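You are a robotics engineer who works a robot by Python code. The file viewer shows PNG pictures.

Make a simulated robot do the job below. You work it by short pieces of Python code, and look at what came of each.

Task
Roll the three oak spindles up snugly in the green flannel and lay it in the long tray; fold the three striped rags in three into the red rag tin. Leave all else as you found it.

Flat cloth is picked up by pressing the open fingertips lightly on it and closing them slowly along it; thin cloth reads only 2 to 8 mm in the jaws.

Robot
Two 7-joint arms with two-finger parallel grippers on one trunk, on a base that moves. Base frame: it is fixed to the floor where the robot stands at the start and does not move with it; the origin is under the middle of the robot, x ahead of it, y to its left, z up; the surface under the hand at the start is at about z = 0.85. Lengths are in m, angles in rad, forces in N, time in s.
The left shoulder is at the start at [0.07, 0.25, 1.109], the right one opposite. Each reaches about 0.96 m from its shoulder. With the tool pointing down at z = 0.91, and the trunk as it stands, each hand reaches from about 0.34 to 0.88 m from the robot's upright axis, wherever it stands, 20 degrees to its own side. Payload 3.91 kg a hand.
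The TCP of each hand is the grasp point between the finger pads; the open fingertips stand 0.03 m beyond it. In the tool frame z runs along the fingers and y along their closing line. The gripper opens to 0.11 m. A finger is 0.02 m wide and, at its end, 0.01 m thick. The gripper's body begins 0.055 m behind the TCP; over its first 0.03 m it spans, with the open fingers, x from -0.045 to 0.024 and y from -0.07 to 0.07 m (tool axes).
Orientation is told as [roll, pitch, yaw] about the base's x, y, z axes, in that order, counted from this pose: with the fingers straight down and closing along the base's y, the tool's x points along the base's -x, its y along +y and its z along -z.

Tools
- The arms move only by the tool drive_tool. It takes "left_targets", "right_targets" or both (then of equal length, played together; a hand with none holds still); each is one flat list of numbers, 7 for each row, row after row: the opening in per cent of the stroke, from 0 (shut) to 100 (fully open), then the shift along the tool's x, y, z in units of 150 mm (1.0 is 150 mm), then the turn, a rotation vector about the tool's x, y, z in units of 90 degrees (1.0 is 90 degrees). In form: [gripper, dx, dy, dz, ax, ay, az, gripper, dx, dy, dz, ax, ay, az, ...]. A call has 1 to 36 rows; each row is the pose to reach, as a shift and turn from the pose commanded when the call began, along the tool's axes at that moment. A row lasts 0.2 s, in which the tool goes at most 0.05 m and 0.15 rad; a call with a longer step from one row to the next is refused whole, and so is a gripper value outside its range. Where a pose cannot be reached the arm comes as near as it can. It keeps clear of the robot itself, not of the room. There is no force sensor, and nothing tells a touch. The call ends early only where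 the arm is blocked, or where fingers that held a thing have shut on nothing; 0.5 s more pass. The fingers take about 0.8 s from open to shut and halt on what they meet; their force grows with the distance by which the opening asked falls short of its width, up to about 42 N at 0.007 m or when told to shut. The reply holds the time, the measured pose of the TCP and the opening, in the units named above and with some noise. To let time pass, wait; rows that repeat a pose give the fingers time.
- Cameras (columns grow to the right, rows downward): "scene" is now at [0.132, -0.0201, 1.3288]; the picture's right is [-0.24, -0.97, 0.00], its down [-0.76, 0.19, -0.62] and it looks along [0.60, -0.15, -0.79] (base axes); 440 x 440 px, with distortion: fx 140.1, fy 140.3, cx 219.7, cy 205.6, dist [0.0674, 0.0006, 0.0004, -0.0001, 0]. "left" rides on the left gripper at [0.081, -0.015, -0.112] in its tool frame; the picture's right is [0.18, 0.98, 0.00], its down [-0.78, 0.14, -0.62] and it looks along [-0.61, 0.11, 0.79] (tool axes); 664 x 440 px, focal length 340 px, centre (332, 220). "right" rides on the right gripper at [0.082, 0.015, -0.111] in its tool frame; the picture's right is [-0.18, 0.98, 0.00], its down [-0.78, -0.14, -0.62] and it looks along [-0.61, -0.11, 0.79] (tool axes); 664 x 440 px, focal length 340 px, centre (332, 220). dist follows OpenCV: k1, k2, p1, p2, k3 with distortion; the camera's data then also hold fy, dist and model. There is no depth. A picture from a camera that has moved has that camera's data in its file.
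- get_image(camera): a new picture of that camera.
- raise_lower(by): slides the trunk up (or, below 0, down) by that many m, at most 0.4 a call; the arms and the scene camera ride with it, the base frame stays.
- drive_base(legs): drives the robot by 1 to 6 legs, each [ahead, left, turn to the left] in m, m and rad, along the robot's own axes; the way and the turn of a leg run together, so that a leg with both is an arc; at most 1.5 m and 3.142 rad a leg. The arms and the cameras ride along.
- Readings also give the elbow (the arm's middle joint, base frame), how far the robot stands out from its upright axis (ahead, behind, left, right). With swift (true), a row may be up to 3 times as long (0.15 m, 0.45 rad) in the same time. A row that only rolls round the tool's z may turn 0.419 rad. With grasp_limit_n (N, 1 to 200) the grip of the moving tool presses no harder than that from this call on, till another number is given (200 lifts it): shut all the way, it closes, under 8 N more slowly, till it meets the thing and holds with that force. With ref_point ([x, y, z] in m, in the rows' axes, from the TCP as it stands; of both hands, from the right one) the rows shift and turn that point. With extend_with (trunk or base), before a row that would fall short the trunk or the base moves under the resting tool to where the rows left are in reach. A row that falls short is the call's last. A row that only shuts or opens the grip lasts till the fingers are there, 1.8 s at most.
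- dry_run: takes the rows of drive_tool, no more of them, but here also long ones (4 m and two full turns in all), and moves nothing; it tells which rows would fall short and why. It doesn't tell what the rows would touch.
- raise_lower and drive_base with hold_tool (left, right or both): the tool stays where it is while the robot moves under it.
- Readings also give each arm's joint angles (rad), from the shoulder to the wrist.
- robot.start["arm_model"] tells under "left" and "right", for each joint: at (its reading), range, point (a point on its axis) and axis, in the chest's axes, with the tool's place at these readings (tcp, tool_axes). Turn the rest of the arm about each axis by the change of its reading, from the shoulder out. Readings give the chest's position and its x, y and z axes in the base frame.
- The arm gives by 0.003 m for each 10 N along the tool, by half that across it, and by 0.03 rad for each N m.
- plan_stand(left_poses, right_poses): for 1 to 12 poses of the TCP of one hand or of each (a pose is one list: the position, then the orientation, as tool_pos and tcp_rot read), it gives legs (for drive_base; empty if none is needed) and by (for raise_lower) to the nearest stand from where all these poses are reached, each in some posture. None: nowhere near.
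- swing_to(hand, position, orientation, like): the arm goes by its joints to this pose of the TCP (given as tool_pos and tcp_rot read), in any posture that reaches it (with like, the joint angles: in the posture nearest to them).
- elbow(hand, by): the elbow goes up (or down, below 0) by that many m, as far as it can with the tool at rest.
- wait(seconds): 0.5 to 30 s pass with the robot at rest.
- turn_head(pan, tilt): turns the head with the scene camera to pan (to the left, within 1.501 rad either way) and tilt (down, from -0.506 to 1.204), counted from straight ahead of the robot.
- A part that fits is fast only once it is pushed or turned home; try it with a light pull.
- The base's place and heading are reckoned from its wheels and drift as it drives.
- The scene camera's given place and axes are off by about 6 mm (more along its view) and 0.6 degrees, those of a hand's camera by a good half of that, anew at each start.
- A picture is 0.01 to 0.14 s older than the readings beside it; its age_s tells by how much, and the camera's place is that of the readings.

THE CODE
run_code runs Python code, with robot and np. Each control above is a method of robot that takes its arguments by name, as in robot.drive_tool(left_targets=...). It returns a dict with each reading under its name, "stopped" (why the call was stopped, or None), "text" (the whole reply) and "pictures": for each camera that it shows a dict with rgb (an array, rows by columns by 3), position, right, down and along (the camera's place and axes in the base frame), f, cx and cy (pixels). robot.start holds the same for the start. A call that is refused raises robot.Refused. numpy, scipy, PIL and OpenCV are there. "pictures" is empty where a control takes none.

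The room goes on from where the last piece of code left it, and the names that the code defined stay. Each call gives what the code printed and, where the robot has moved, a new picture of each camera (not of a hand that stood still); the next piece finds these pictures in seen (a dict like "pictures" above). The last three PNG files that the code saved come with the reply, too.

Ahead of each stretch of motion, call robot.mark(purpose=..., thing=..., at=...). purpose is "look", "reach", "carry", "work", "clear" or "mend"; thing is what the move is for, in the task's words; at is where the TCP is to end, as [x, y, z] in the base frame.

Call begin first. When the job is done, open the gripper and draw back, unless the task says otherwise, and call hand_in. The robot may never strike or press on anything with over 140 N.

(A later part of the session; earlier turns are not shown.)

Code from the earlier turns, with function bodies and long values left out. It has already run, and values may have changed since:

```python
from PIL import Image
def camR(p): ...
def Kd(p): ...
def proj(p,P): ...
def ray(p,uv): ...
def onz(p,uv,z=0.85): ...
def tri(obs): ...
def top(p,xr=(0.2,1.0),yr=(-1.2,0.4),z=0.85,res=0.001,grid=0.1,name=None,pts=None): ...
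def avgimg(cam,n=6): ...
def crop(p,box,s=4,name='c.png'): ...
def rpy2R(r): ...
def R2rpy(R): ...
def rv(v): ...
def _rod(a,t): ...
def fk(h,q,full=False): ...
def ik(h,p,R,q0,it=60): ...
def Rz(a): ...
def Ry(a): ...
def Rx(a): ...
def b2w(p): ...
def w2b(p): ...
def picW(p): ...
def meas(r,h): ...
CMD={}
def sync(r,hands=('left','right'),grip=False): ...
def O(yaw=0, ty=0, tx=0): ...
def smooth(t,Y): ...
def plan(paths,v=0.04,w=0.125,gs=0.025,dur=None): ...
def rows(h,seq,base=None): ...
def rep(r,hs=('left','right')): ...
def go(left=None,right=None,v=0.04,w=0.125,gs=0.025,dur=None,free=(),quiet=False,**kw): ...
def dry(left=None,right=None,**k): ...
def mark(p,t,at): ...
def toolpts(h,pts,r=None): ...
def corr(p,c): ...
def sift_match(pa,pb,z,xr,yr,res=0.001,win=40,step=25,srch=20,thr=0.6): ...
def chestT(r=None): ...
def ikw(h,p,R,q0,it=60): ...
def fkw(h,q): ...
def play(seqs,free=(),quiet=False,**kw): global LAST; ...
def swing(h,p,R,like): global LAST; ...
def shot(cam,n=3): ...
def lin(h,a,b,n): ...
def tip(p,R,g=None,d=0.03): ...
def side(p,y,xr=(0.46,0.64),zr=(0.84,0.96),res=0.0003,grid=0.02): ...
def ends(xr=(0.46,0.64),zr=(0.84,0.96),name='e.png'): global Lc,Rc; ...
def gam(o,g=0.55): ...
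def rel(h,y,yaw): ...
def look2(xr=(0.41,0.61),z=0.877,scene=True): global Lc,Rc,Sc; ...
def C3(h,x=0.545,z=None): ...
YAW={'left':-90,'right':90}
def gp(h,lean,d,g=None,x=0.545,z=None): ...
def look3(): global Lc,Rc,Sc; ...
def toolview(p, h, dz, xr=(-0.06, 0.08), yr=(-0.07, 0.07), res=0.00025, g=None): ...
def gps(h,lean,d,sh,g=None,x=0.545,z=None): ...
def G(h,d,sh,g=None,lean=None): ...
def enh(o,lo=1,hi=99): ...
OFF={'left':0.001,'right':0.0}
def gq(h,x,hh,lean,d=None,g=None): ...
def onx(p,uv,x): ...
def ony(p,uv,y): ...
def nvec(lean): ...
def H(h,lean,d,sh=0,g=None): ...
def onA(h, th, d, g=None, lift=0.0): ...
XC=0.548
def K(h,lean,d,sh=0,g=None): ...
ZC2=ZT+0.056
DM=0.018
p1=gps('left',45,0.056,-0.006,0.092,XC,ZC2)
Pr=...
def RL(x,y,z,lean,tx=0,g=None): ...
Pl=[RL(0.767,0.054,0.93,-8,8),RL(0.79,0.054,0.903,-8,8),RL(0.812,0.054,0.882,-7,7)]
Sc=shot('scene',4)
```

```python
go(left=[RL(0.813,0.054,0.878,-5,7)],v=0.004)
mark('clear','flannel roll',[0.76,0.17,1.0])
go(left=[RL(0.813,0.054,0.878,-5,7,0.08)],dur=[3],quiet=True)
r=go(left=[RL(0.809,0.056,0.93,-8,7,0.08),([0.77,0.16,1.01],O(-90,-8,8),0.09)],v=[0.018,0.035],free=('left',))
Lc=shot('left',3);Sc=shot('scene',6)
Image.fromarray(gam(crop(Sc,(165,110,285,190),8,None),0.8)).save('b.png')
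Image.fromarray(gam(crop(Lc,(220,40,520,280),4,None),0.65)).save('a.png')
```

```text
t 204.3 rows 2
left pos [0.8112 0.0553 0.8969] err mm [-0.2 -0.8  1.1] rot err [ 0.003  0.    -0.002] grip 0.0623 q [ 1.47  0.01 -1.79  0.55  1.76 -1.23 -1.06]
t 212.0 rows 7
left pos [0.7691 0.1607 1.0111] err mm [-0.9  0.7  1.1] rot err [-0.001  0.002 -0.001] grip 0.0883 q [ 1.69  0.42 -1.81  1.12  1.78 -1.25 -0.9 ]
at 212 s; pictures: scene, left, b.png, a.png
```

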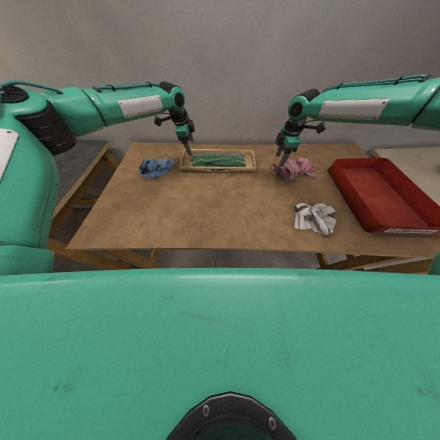

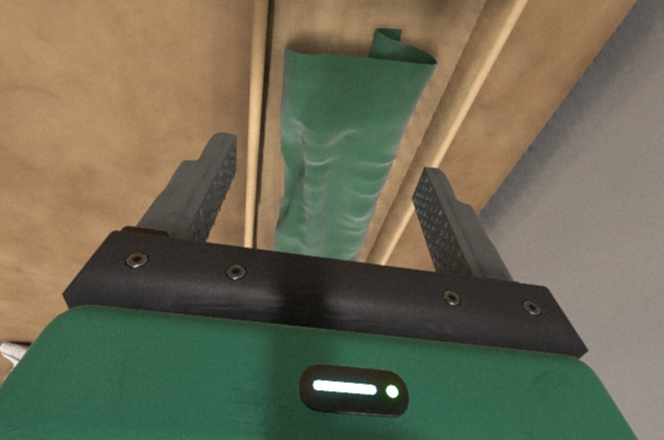

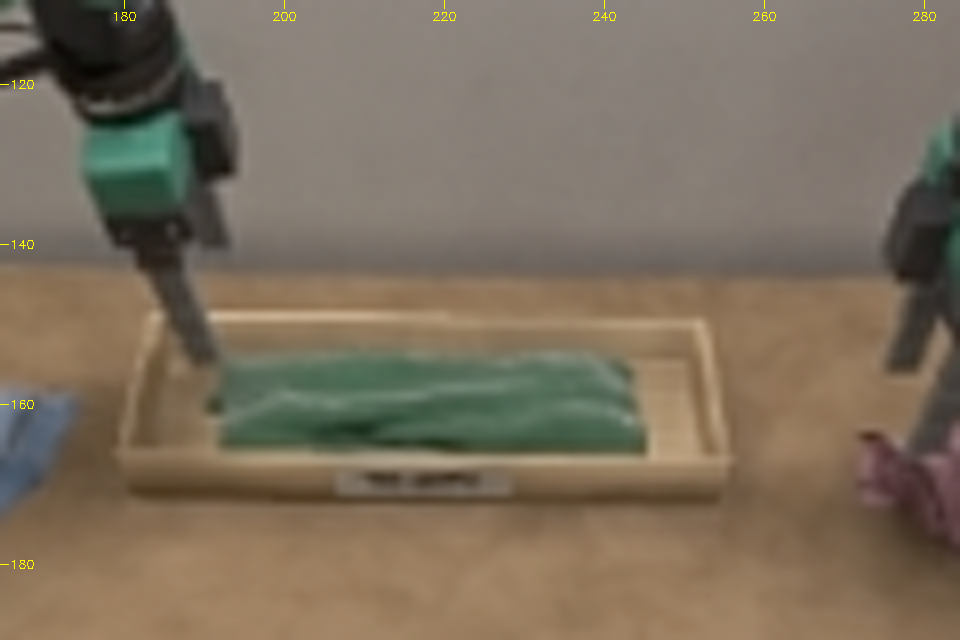

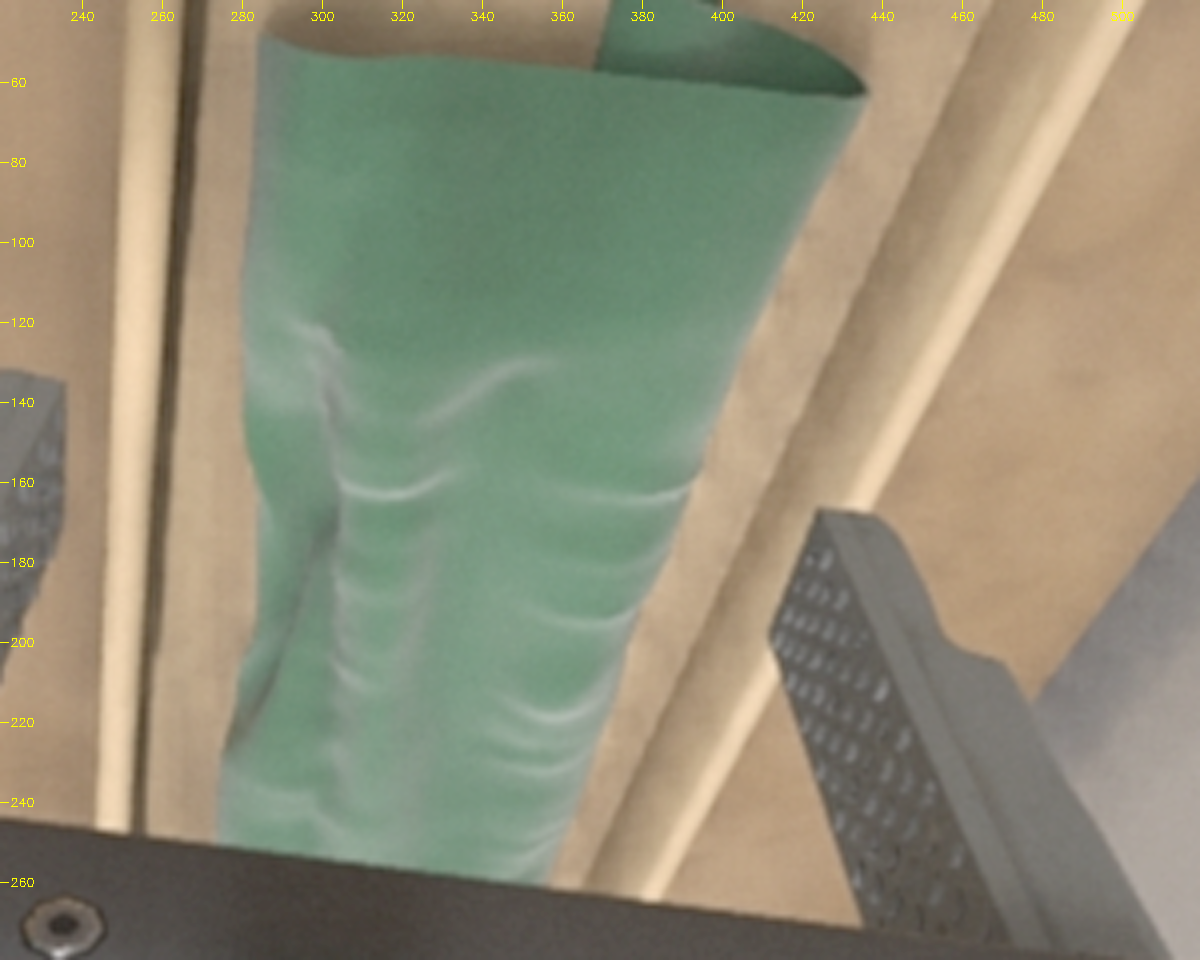

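```python
Lroll=Lc
Image.fromarray(gam(top(Lc,xr=(0.72,0.90),yr=(-0.05,0.25),z=0.872,res=0.00025,grid=0.02),0.7)).save('a.png')
Image.fromarray(gam(top(Sc,xr=(0.70,0.92),yr=(-0.22,0.26),z=0.875,res=0.0004,grid=0.02),0.7)).save('b.png')
Image.fromarray(gam(crop(Lc,(270,10,460,130),6,None),0.65)).save('c.png')
print(Lc['position'])
```

```text
[0.7395 0.2559 1.1081]
at 212 s; pictures: a.png, b.png, c.png
```

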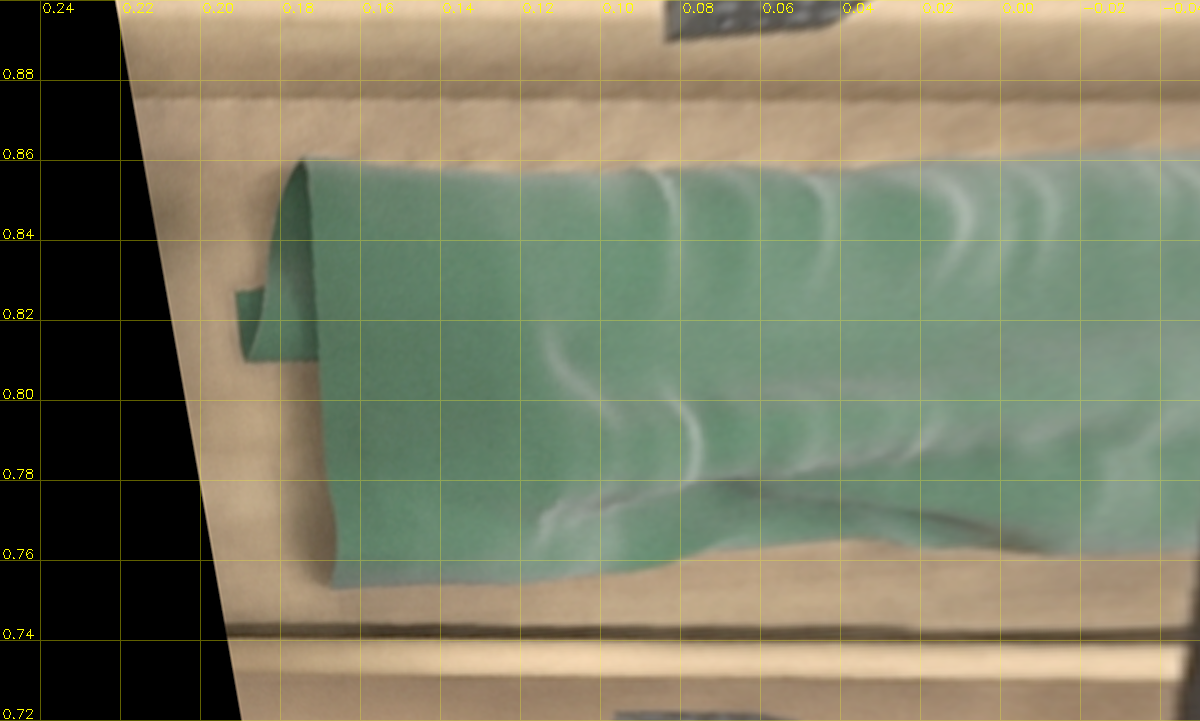

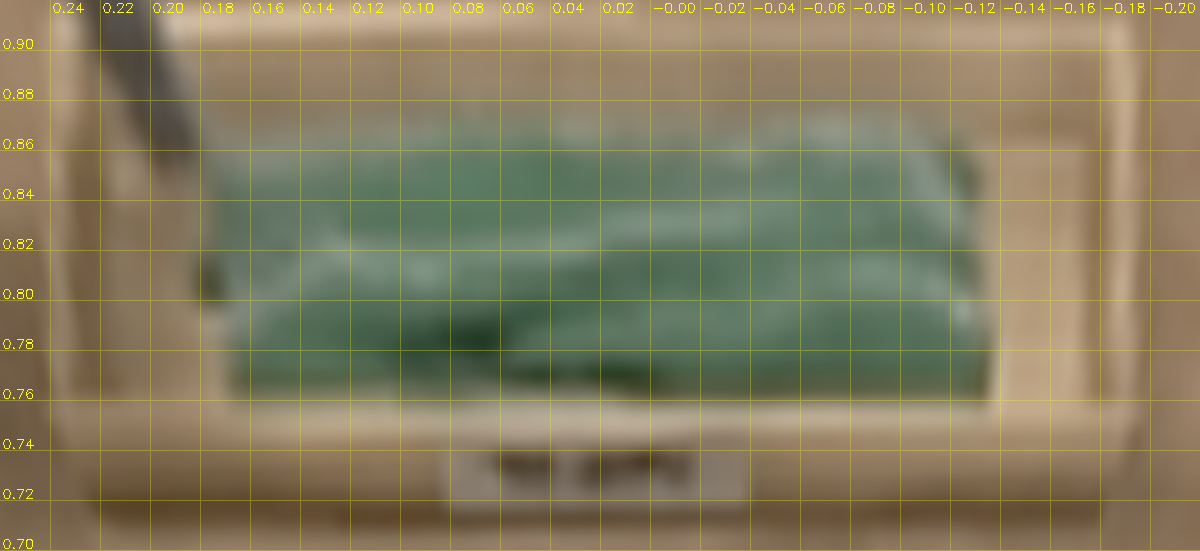

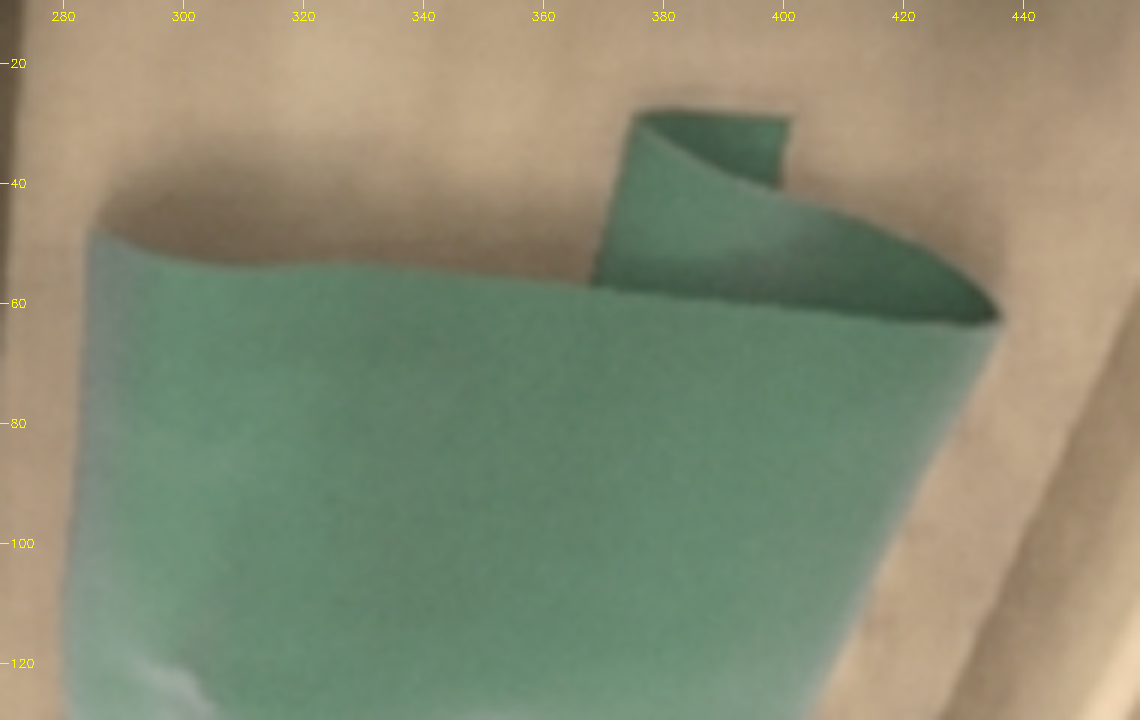

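```python
YL,YR=0.110,-0.085
for ln in (-2,-4):
    dry(left=[tip([0.80,YL,0.93],O(-90,-8),0.095),tip([0.813,YL,0.866],O(-90,ln),0.095)],right=[tip([0.80,YR,0.93],O(90,-8),0.095),tip([0.817,YR,0.866],O(90,ln),0.095)])
```

```text
8 rows; every row is in reach
8 rows; every row is in reach
at 212 s; pictures: scene
```

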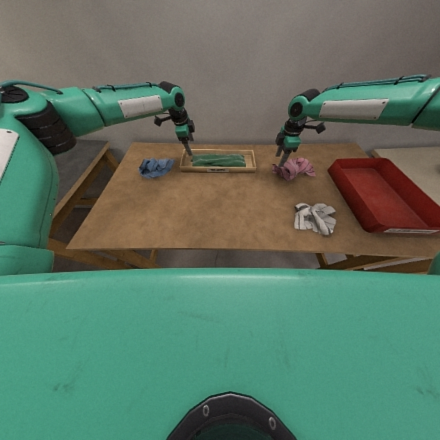

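```python
mark('mend','loose flannel roll',[0.81,YL,0.95])
r=go(left=[tip([0.80,YL+0.01,0.95],O(-90,-6),0.095),tip([0.810,YL,0.92],O(-90,-4),0.095)],right=[tip([0.79,YR-0.03,0.955],O(90,-6),0.095),tip([0.812,YR,0.92],O(90,-4),0.095)],v=0.035,free=('left','right'))
Lc=shot('left',3);Rc=shot('right',3)
a=top(Lc,xr=(0.72,0.90),yr=(0.02,0.22),z=0.877,res=0.0003,grid=0.02);b=top(Rc,xr=(0.72,0.90),yr=(-0.19,0.01),z=0.877,res=0.0003,grid=0.02)
Image.fromarray(gam(np.hstack([a,b]),0.6)).save('t0.png')
```

```text
t 214.6 rows 7
left pos [0.8092 0.1101 0.9489] err mm [ 1.3  0.1 -1. ] rot err [ 0.002 -0.     0.002] grip 0.0944 q [ 1.57  0.11 -1.84  0.68  1.74 -1.34 -1.02]
right pos [ 0.8102 -0.0845  0.9505] err mm [0.3 0.5 0.6] rot err [ 0.002 -0.005  0.003] grip 0.0948 q [ 1.62  0.1  -1.96  0.7   1.86 -1.29 -0.99]
at 215 s; pictures: scene, right, left, t0.png
```

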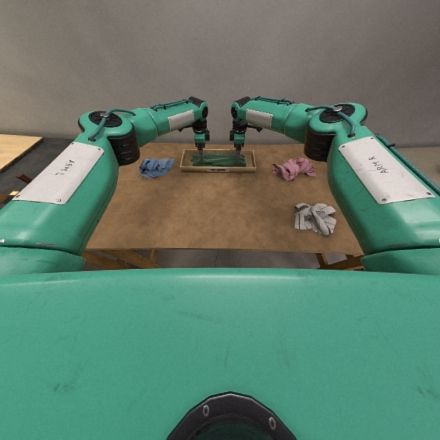

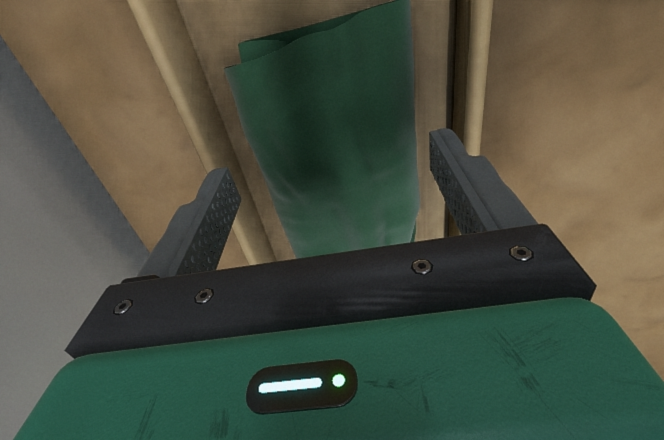

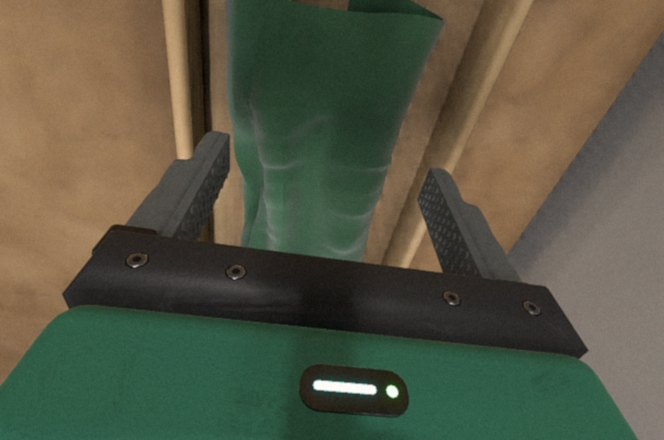

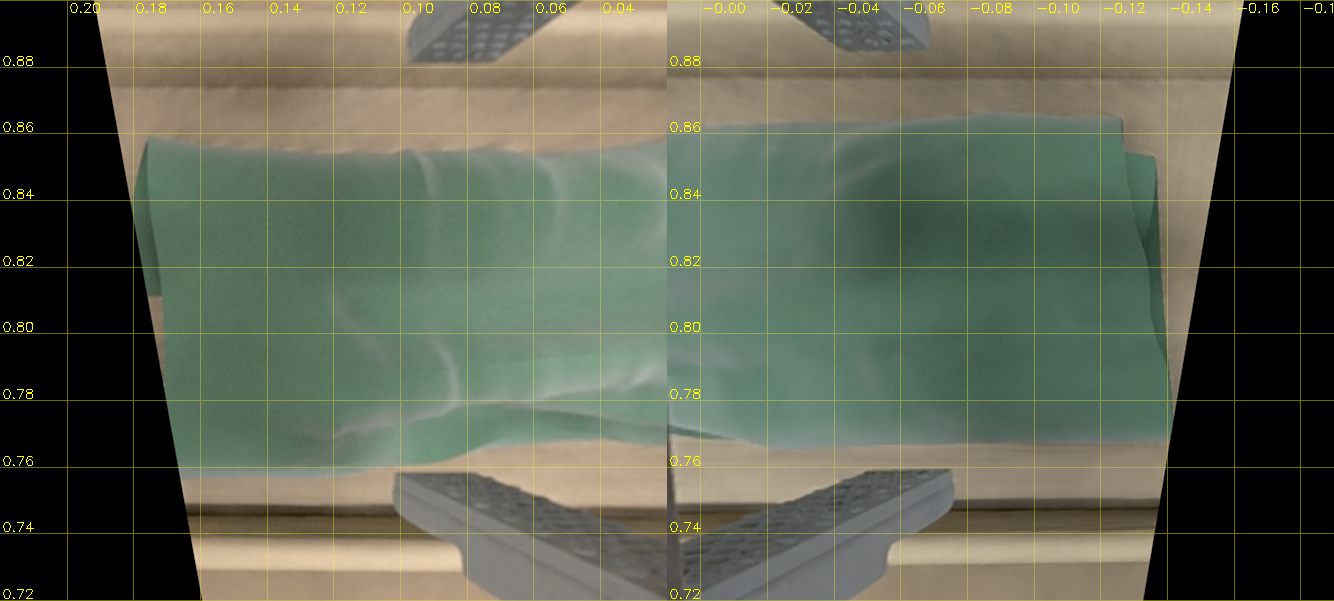

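```python
mark('mend','loose flannel roll',[0.812,YL,0.896])
go(left=[tip([0.812,YL,0.895],O(-90,-2.5),0.092),tip([0.812,YL,0.8675],O(-90,-2),0.092)],right=[tip([0.8195,YR,0.895],O(90,-2.5),0.092),tip([0.8195,YR,0.8665],O(90,-2),0.092)],v=0.012)
r=go(left=[tip([0.815,YL,0.8675],O(-90,-2),0.058)],right=[tip([0.823,YR,0.8665],O(90,-2),0.058)],dur=[6],grasp_limit_n=30)
look3()
```

```text
t 216.8 rows 5
left pos [0.8101 0.1088 0.8984] err mm [-0.8 -1.2  0.9] rot err [ 0.    -0.007  0.002] grip 0.0913 q [ 1.48  0.05 -1.82  0.55  1.72 -1.32 -1.09]
right pos [ 0.8168 -0.0851  0.8974] err mm [-1.7 -0.1  0.9] rot err [ 0.002 -0.003  0.003] grip 0.0917 q [ 1.5   0.02 -1.93  0.49  1.84 -1.3  -1.1 ]
t 224.2 rows 6
left pos [0.8142 0.1093 0.8981] err mm [ 0.2 -0.7  0.6] rot err [-0. -0. -0.] grip 0.0686 q [ 1.48  0.02 -1.81  0.48  1.72 -1.34 -1.13]
right pos [ 0.8206 -0.0852  0.897 ] err mm [-1.4 -0.2  0.5] rot err [-0.003  0.002  0.003] grip 0.0687 q [ 1.49 -0.01 -1.92  0.43  1.84 -1.32 -1.13]
at 224 s; pictures: scene, right, left, a.png, b.png
```

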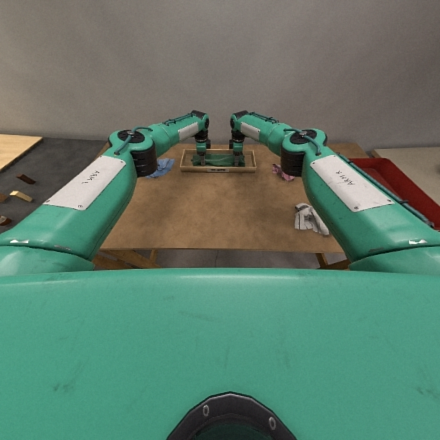

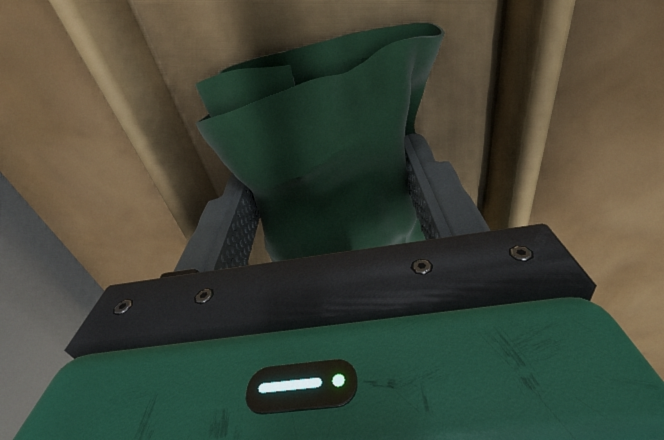

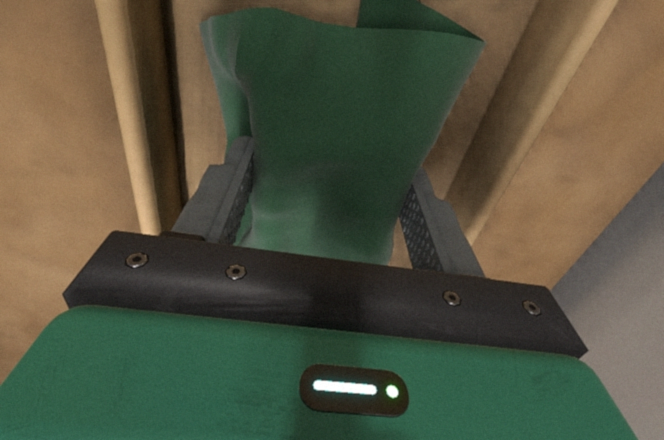

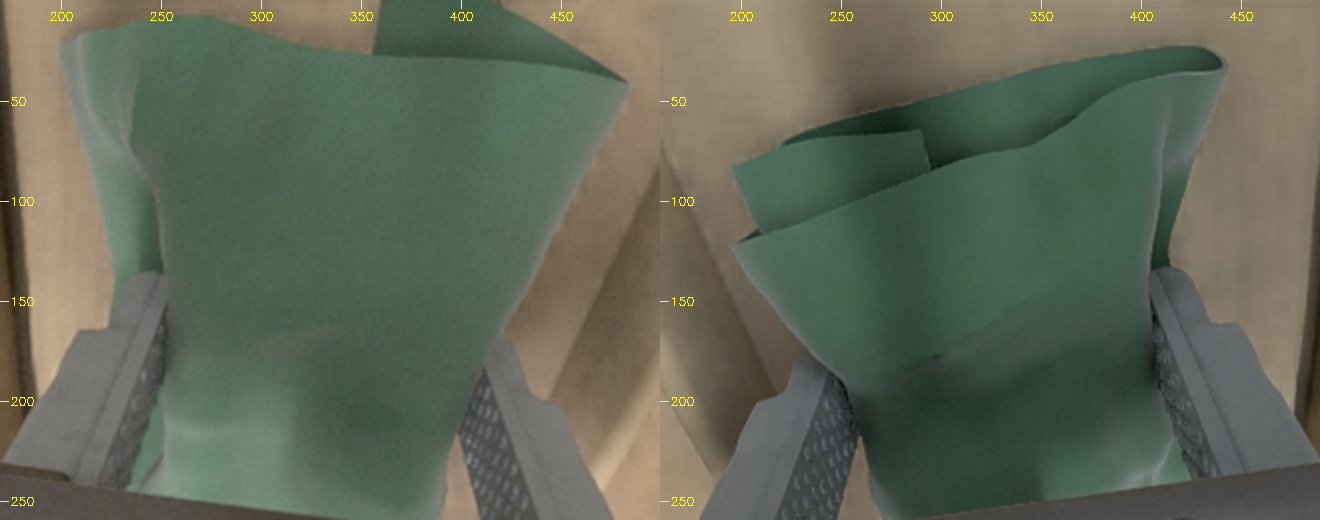

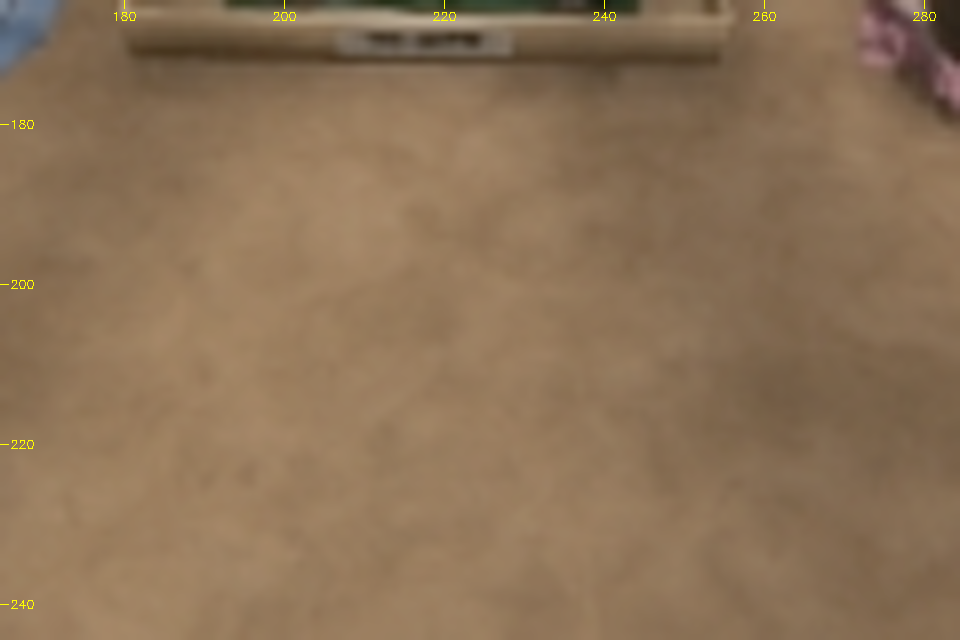

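```python
def TT(h,x,z,lean=0,g=None,y=None): return tip([x,(YL if h=='left' else YR) if y is None else y,z+OFF[h]],O(YAW[h],lean),g)
dx={'left':0.0,'right':0.003}
W=[(0.805,0.92,-4),(0.77,0.965,-3),(0.70,0.955,0),(0.665,0.915,0),(0.625,0.878,0),(0.60,0.8625,0)]
P={h:[TT(h,x+dx[h],z,l) for x,z,l in W] for h in YAW}
mark('mend','loose flannel roll',P['left'][-1][0])
r=go(left=P['left'],right=P['right'],v=[0.02,0.025,0.028,0.022,0.018,0.012])
look3()
```

```text
t 227.8 rows 16
left pos [0.598  0.1083 0.8956] err mm [-2.  -1.7  2.1] rot err [-0.007 -0.014 -0.004] grip 0.0685 q [ 1.65  0.45 -1.98  1.64  1.61 -1.18 -0.42]
right pos [ 0.5994 -0.0837  0.8944] err mm [-3.6  1.3  1.9] rot err [ 0.002  0.005 -0.001] grip 0.0687 q [ 1.72  0.4  -2.09  1.62  1.7  -1.11 -0.4 ]
at 228 s; pictures: scene, right, left, a.png, b.png
```

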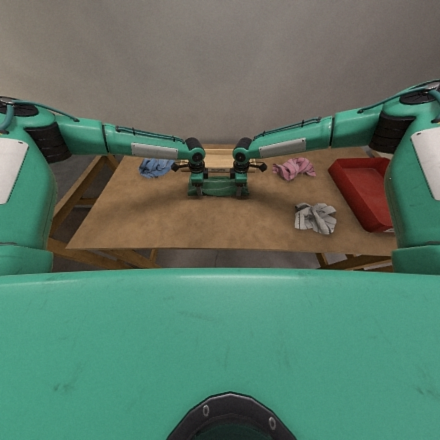

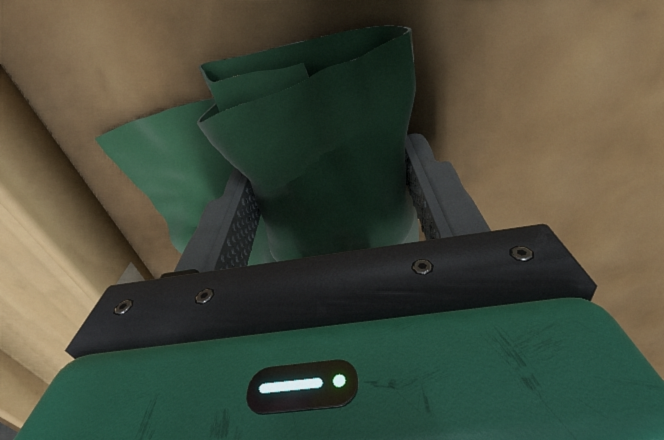

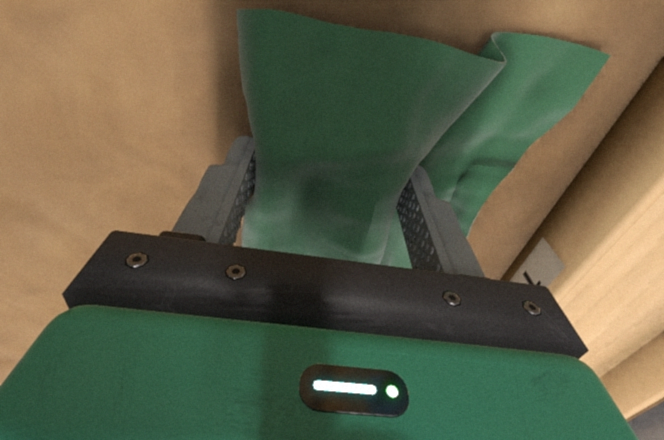

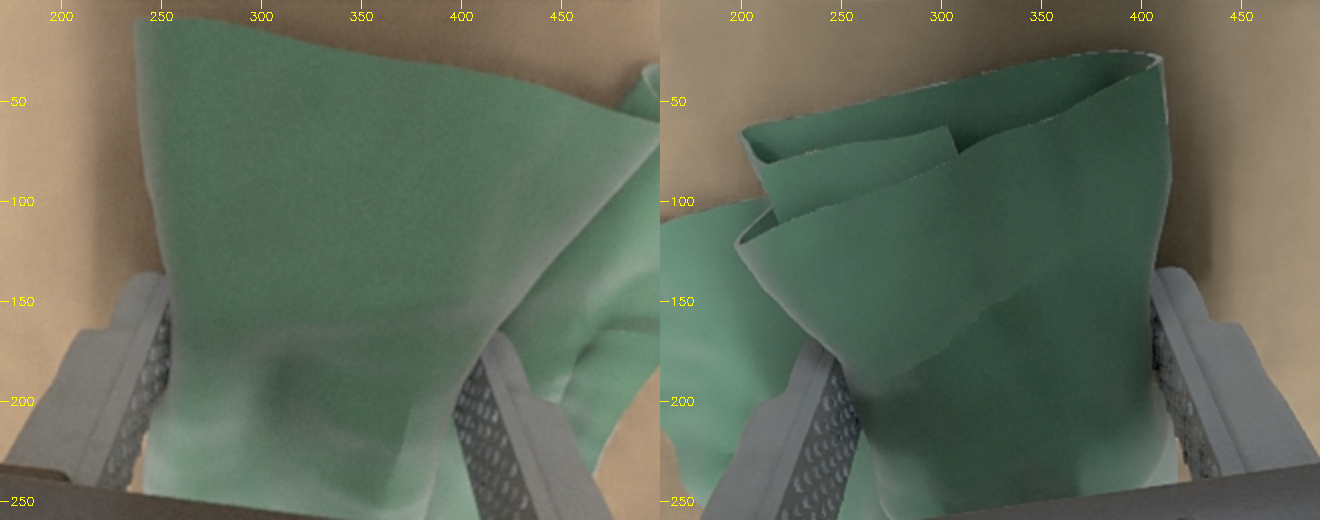

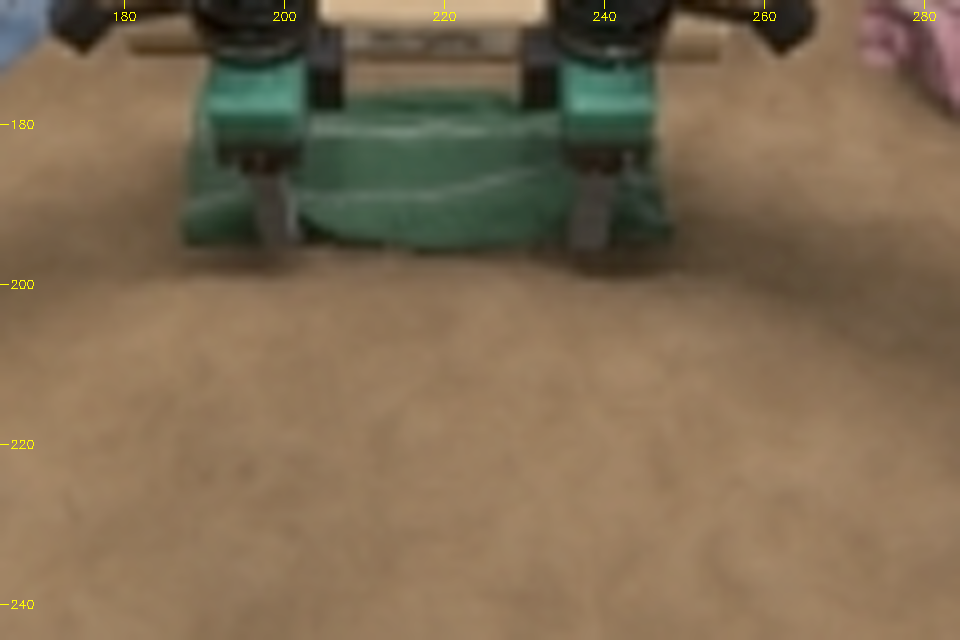

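```python
mark('mend','tail of the green flannel',[0.665,0.15,0.93])
go(left=[(None,None,0.084)],right=[(None,None,0.084)],dur=[2],quiet=True)
r=go(left=[TT('left',0.60,0.895,0,0.084),TT('left',0.635,0.915,0,0.06,0.13),TT('left',0.665,0.90,0,0.04,0.15)],
     right=[TT('right',0.603,0.895,0,0.084),TT('right',0.637,0.915,0,0.06,-0.09),TT('right',0.668,0.90,0,0.04,-0.095)],v=0.022,free=('left','right'))
def look2(xr=(0.41,0.61),z=0.877,yl=(0.0,0.22),yr=(-0.19,0.03),scene=True):
    global Lc,Rc,Sc
    Lc=shot('left',2);Rc=shot('right',2)
    if scene:
        Sc=shot('scene',4);Image.fromarray(gam(top(Sc,xr=(0.3,0.76),yr=(-0.22,0.26),z=0.86,res=0.0005,grid=0.05),0.8)).save('t1.png')
    a=top(Lc,xr=xr,yr=yl,z=z,res=0.00033,grid=0.02);b=top(Rc,xr=xr,yr=yr,z=z,res=0.00033,grid=0.02)
    Image.fromarray(gam(np.hstack([a,b]),0.65)).save('t0.png')
look2((0.53,0.75),0.856)
```

```text
t 230.8 rows 6
left pos [0.6646 0.1503 0.9309] err mm [-0.4  0.3 -0.1] rot err [-0.005 -0.004 -0.005] grip 0.0405 q [ 1.67  0.47 -1.93  1.44  1.7  -1.26 -0.65]
right pos [ 0.668  -0.0946  0.9303] err mm [-0.   0.4  0.3] rot err [-0.003  0.005 -0.001] grip 0.0419 q [ 1.72  0.37 -2.02  1.4   1.78 -1.21 -0.59]
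at 231 s; pictures: scene, right, left, t1.png, t0.png
```

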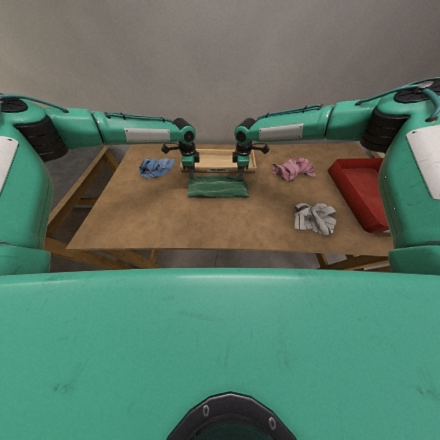

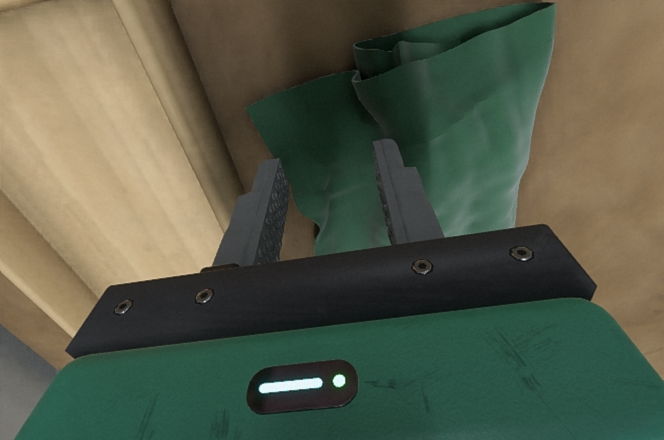

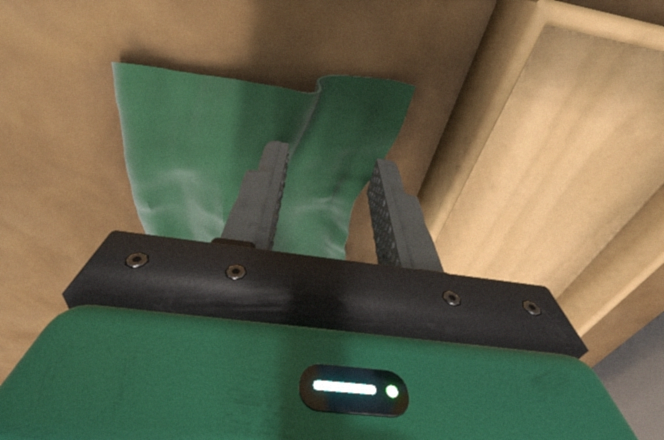

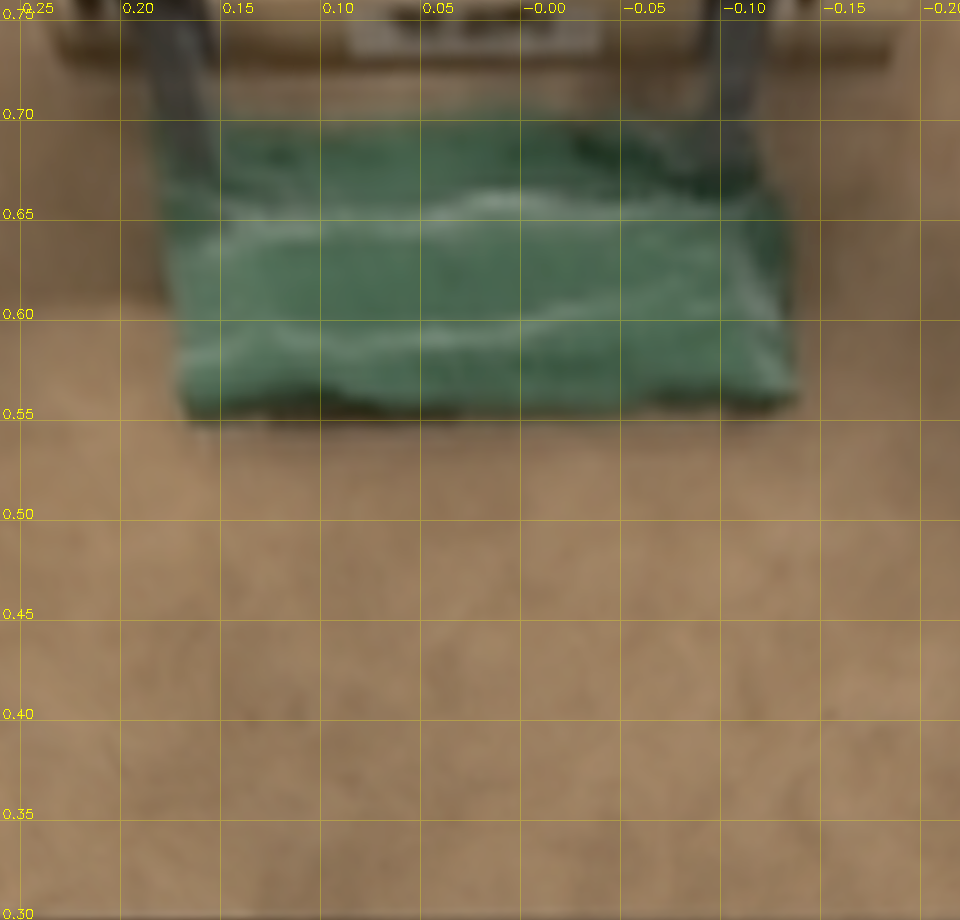

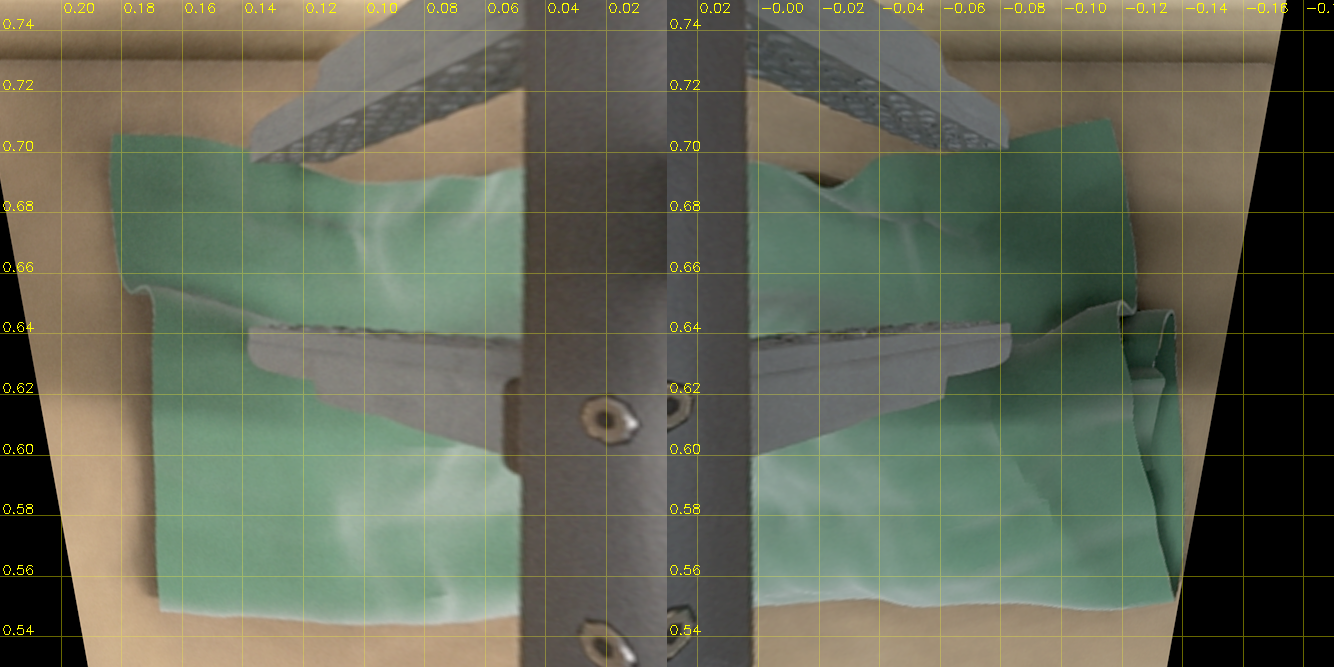

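```python
ZP={'left':0.8532,'right':0.8522}   # fingertip height for a light press on one layer
def pinch(spec,n=7,**kw):
    # spec: hand -> shift of the TCP while closing
    sq={}
    for h,s in spec.items():
        p,R,g=CMD[h];b=(p+np.array(s,float),R,0.0)
        sq[h]=lin(h,CMD[h],b,n)+[b]
    return play(sq,**kw)
mark('mend','tail of the green flannel',[0.683,0.168,0.883])
go(left=[tip([0.683,0.168,0.868],O(-90),0.03),tip([0.683,0.168,ZP['left']],O(-90),0.03)],right=[tip([0.685,-0.102,0.868],O(90),0.03),tip([0.685,-0.102,ZP['right']],O(90),0.03)],v=[0.02,0.008])
r=pinch({'left':[-0.008,0,0],'right':[-0.008,0,0]},6)
look3()
```

```text
t 232.6 rows 5
left pos [0.6833 0.1679 0.8849] err mm [ 0.3 -0.1  1.7] rot err [ 0.002 -0.002  0.005] grip 0.0274 q [ 1.58  0.45 -1.94  1.33  1.67 -1.22 -0.72]
right pos [ 0.6845 -0.1015  0.8836] err mm [-0.5  0.5  1.4] rot err [ 0.005 -0.005 -0.001] grip 0.03 q [ 1.64  0.34 -2.05  1.31  1.76 -1.15 -0.65]
t 234.6 rows 7
left pos [0.6755 0.1674 0.8848] err mm [ 0.5 -0.6  1.6] rot err [-0.004  0.002 -0.   ] grip 0.0022 q [ 1.59  0.47 -1.94  1.36  1.66 -1.22 -0.71]
right pos [ 0.6764 -0.102   0.8838] err mm [-0.6 -0.   1.6] rot err [ 0.007 -0.004 -0.003] grip 0.0027 q [ 1.65  0.36 -2.05  1.34  1.75 -1.14 -0.62]
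at 235 s; pictures: scene, right, left, a.png, b.png
```

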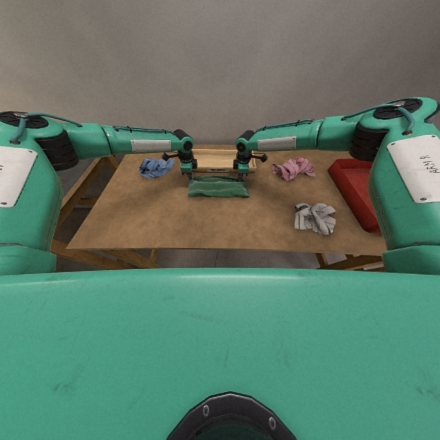

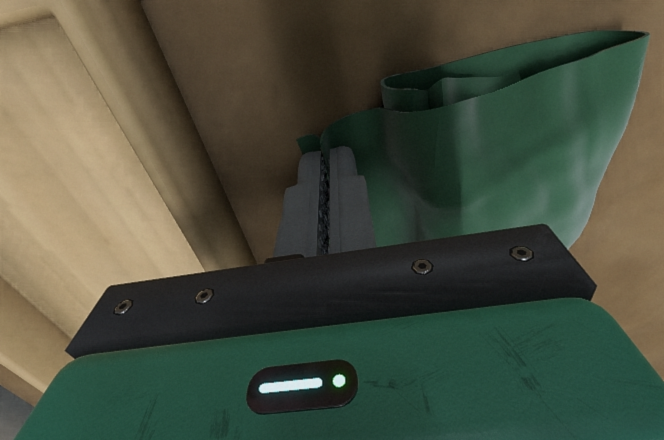

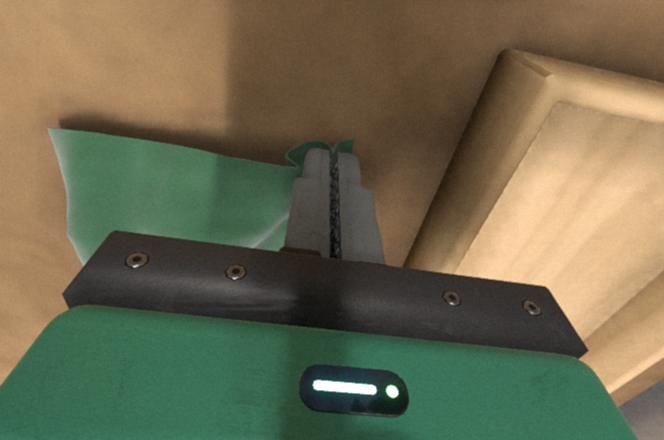

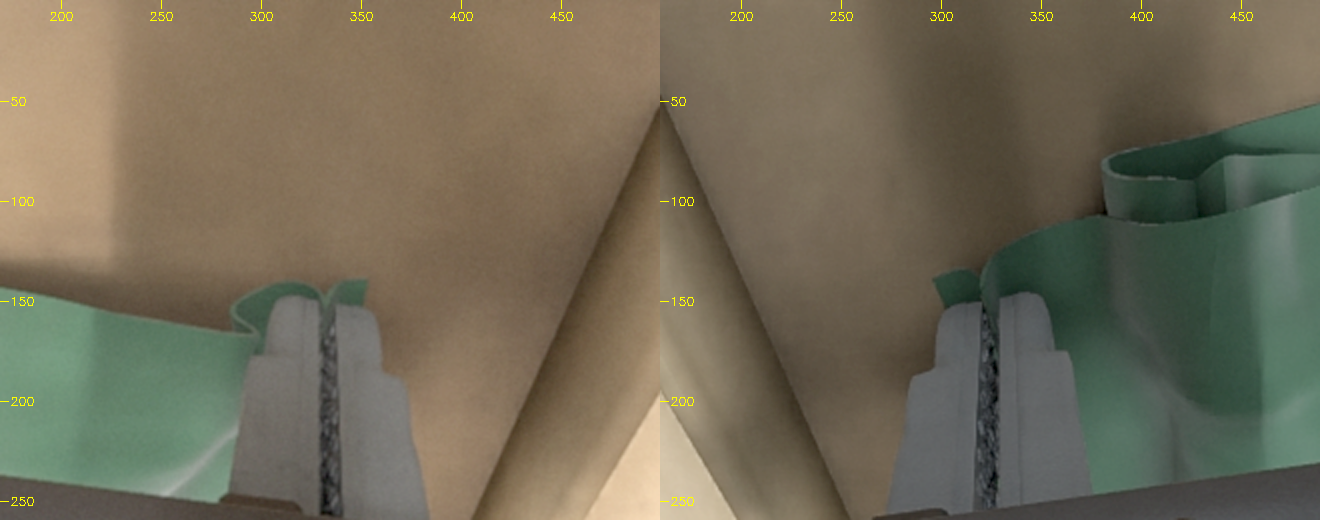

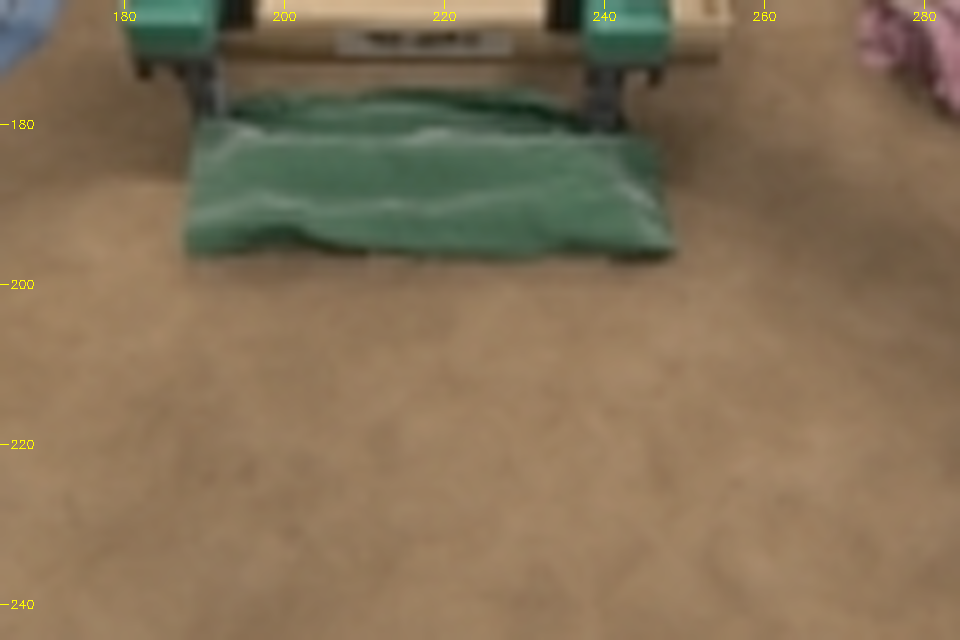

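```python
W=[(0.672,0.90,0,0.0),(0.63,0.965,-3,0.2),(0.565,0.993,-6,0.5),(0.49,0.968,-10,0.8),(0.44,0.91,-12,1),(0.418,0.862,-12,1)]
P={'left':[TT('left',x,z,l,None,0.168-0.016*s) for x,z,l,s in W],'right':[TT('right',x,z,l,None,-0.102-0.016*s) for x,z,l,s in W]}
mark('mend','outer layer of the green flannel',P['left'][-1][0])
r=go(left=P['left'],right=P['right'],v=0.026)
look2((0.36,0.68),0.858)
```

```text
t 238.3 rows 16
left pos [0.4115 0.1505 0.8928] err mm [-0.2 -1.5  0.5] rot err [0.002 0.005 0.003] grip 0.0022 q [ 1.67  0.67 -2.11  2.33  1.07 -1.21  0.19]
right pos [ 0.4112 -0.1177  0.89  ] err mm [-0.6  0.3 -1.3] rot err [ 0.004 -0.004 -0.002] grip 0.0027 q [ 1.78  0.52 -2.23  2.32  1.08 -1.1   0.36]
at 238 s; pictures: scene, right, left, t1.png, t0.png
```

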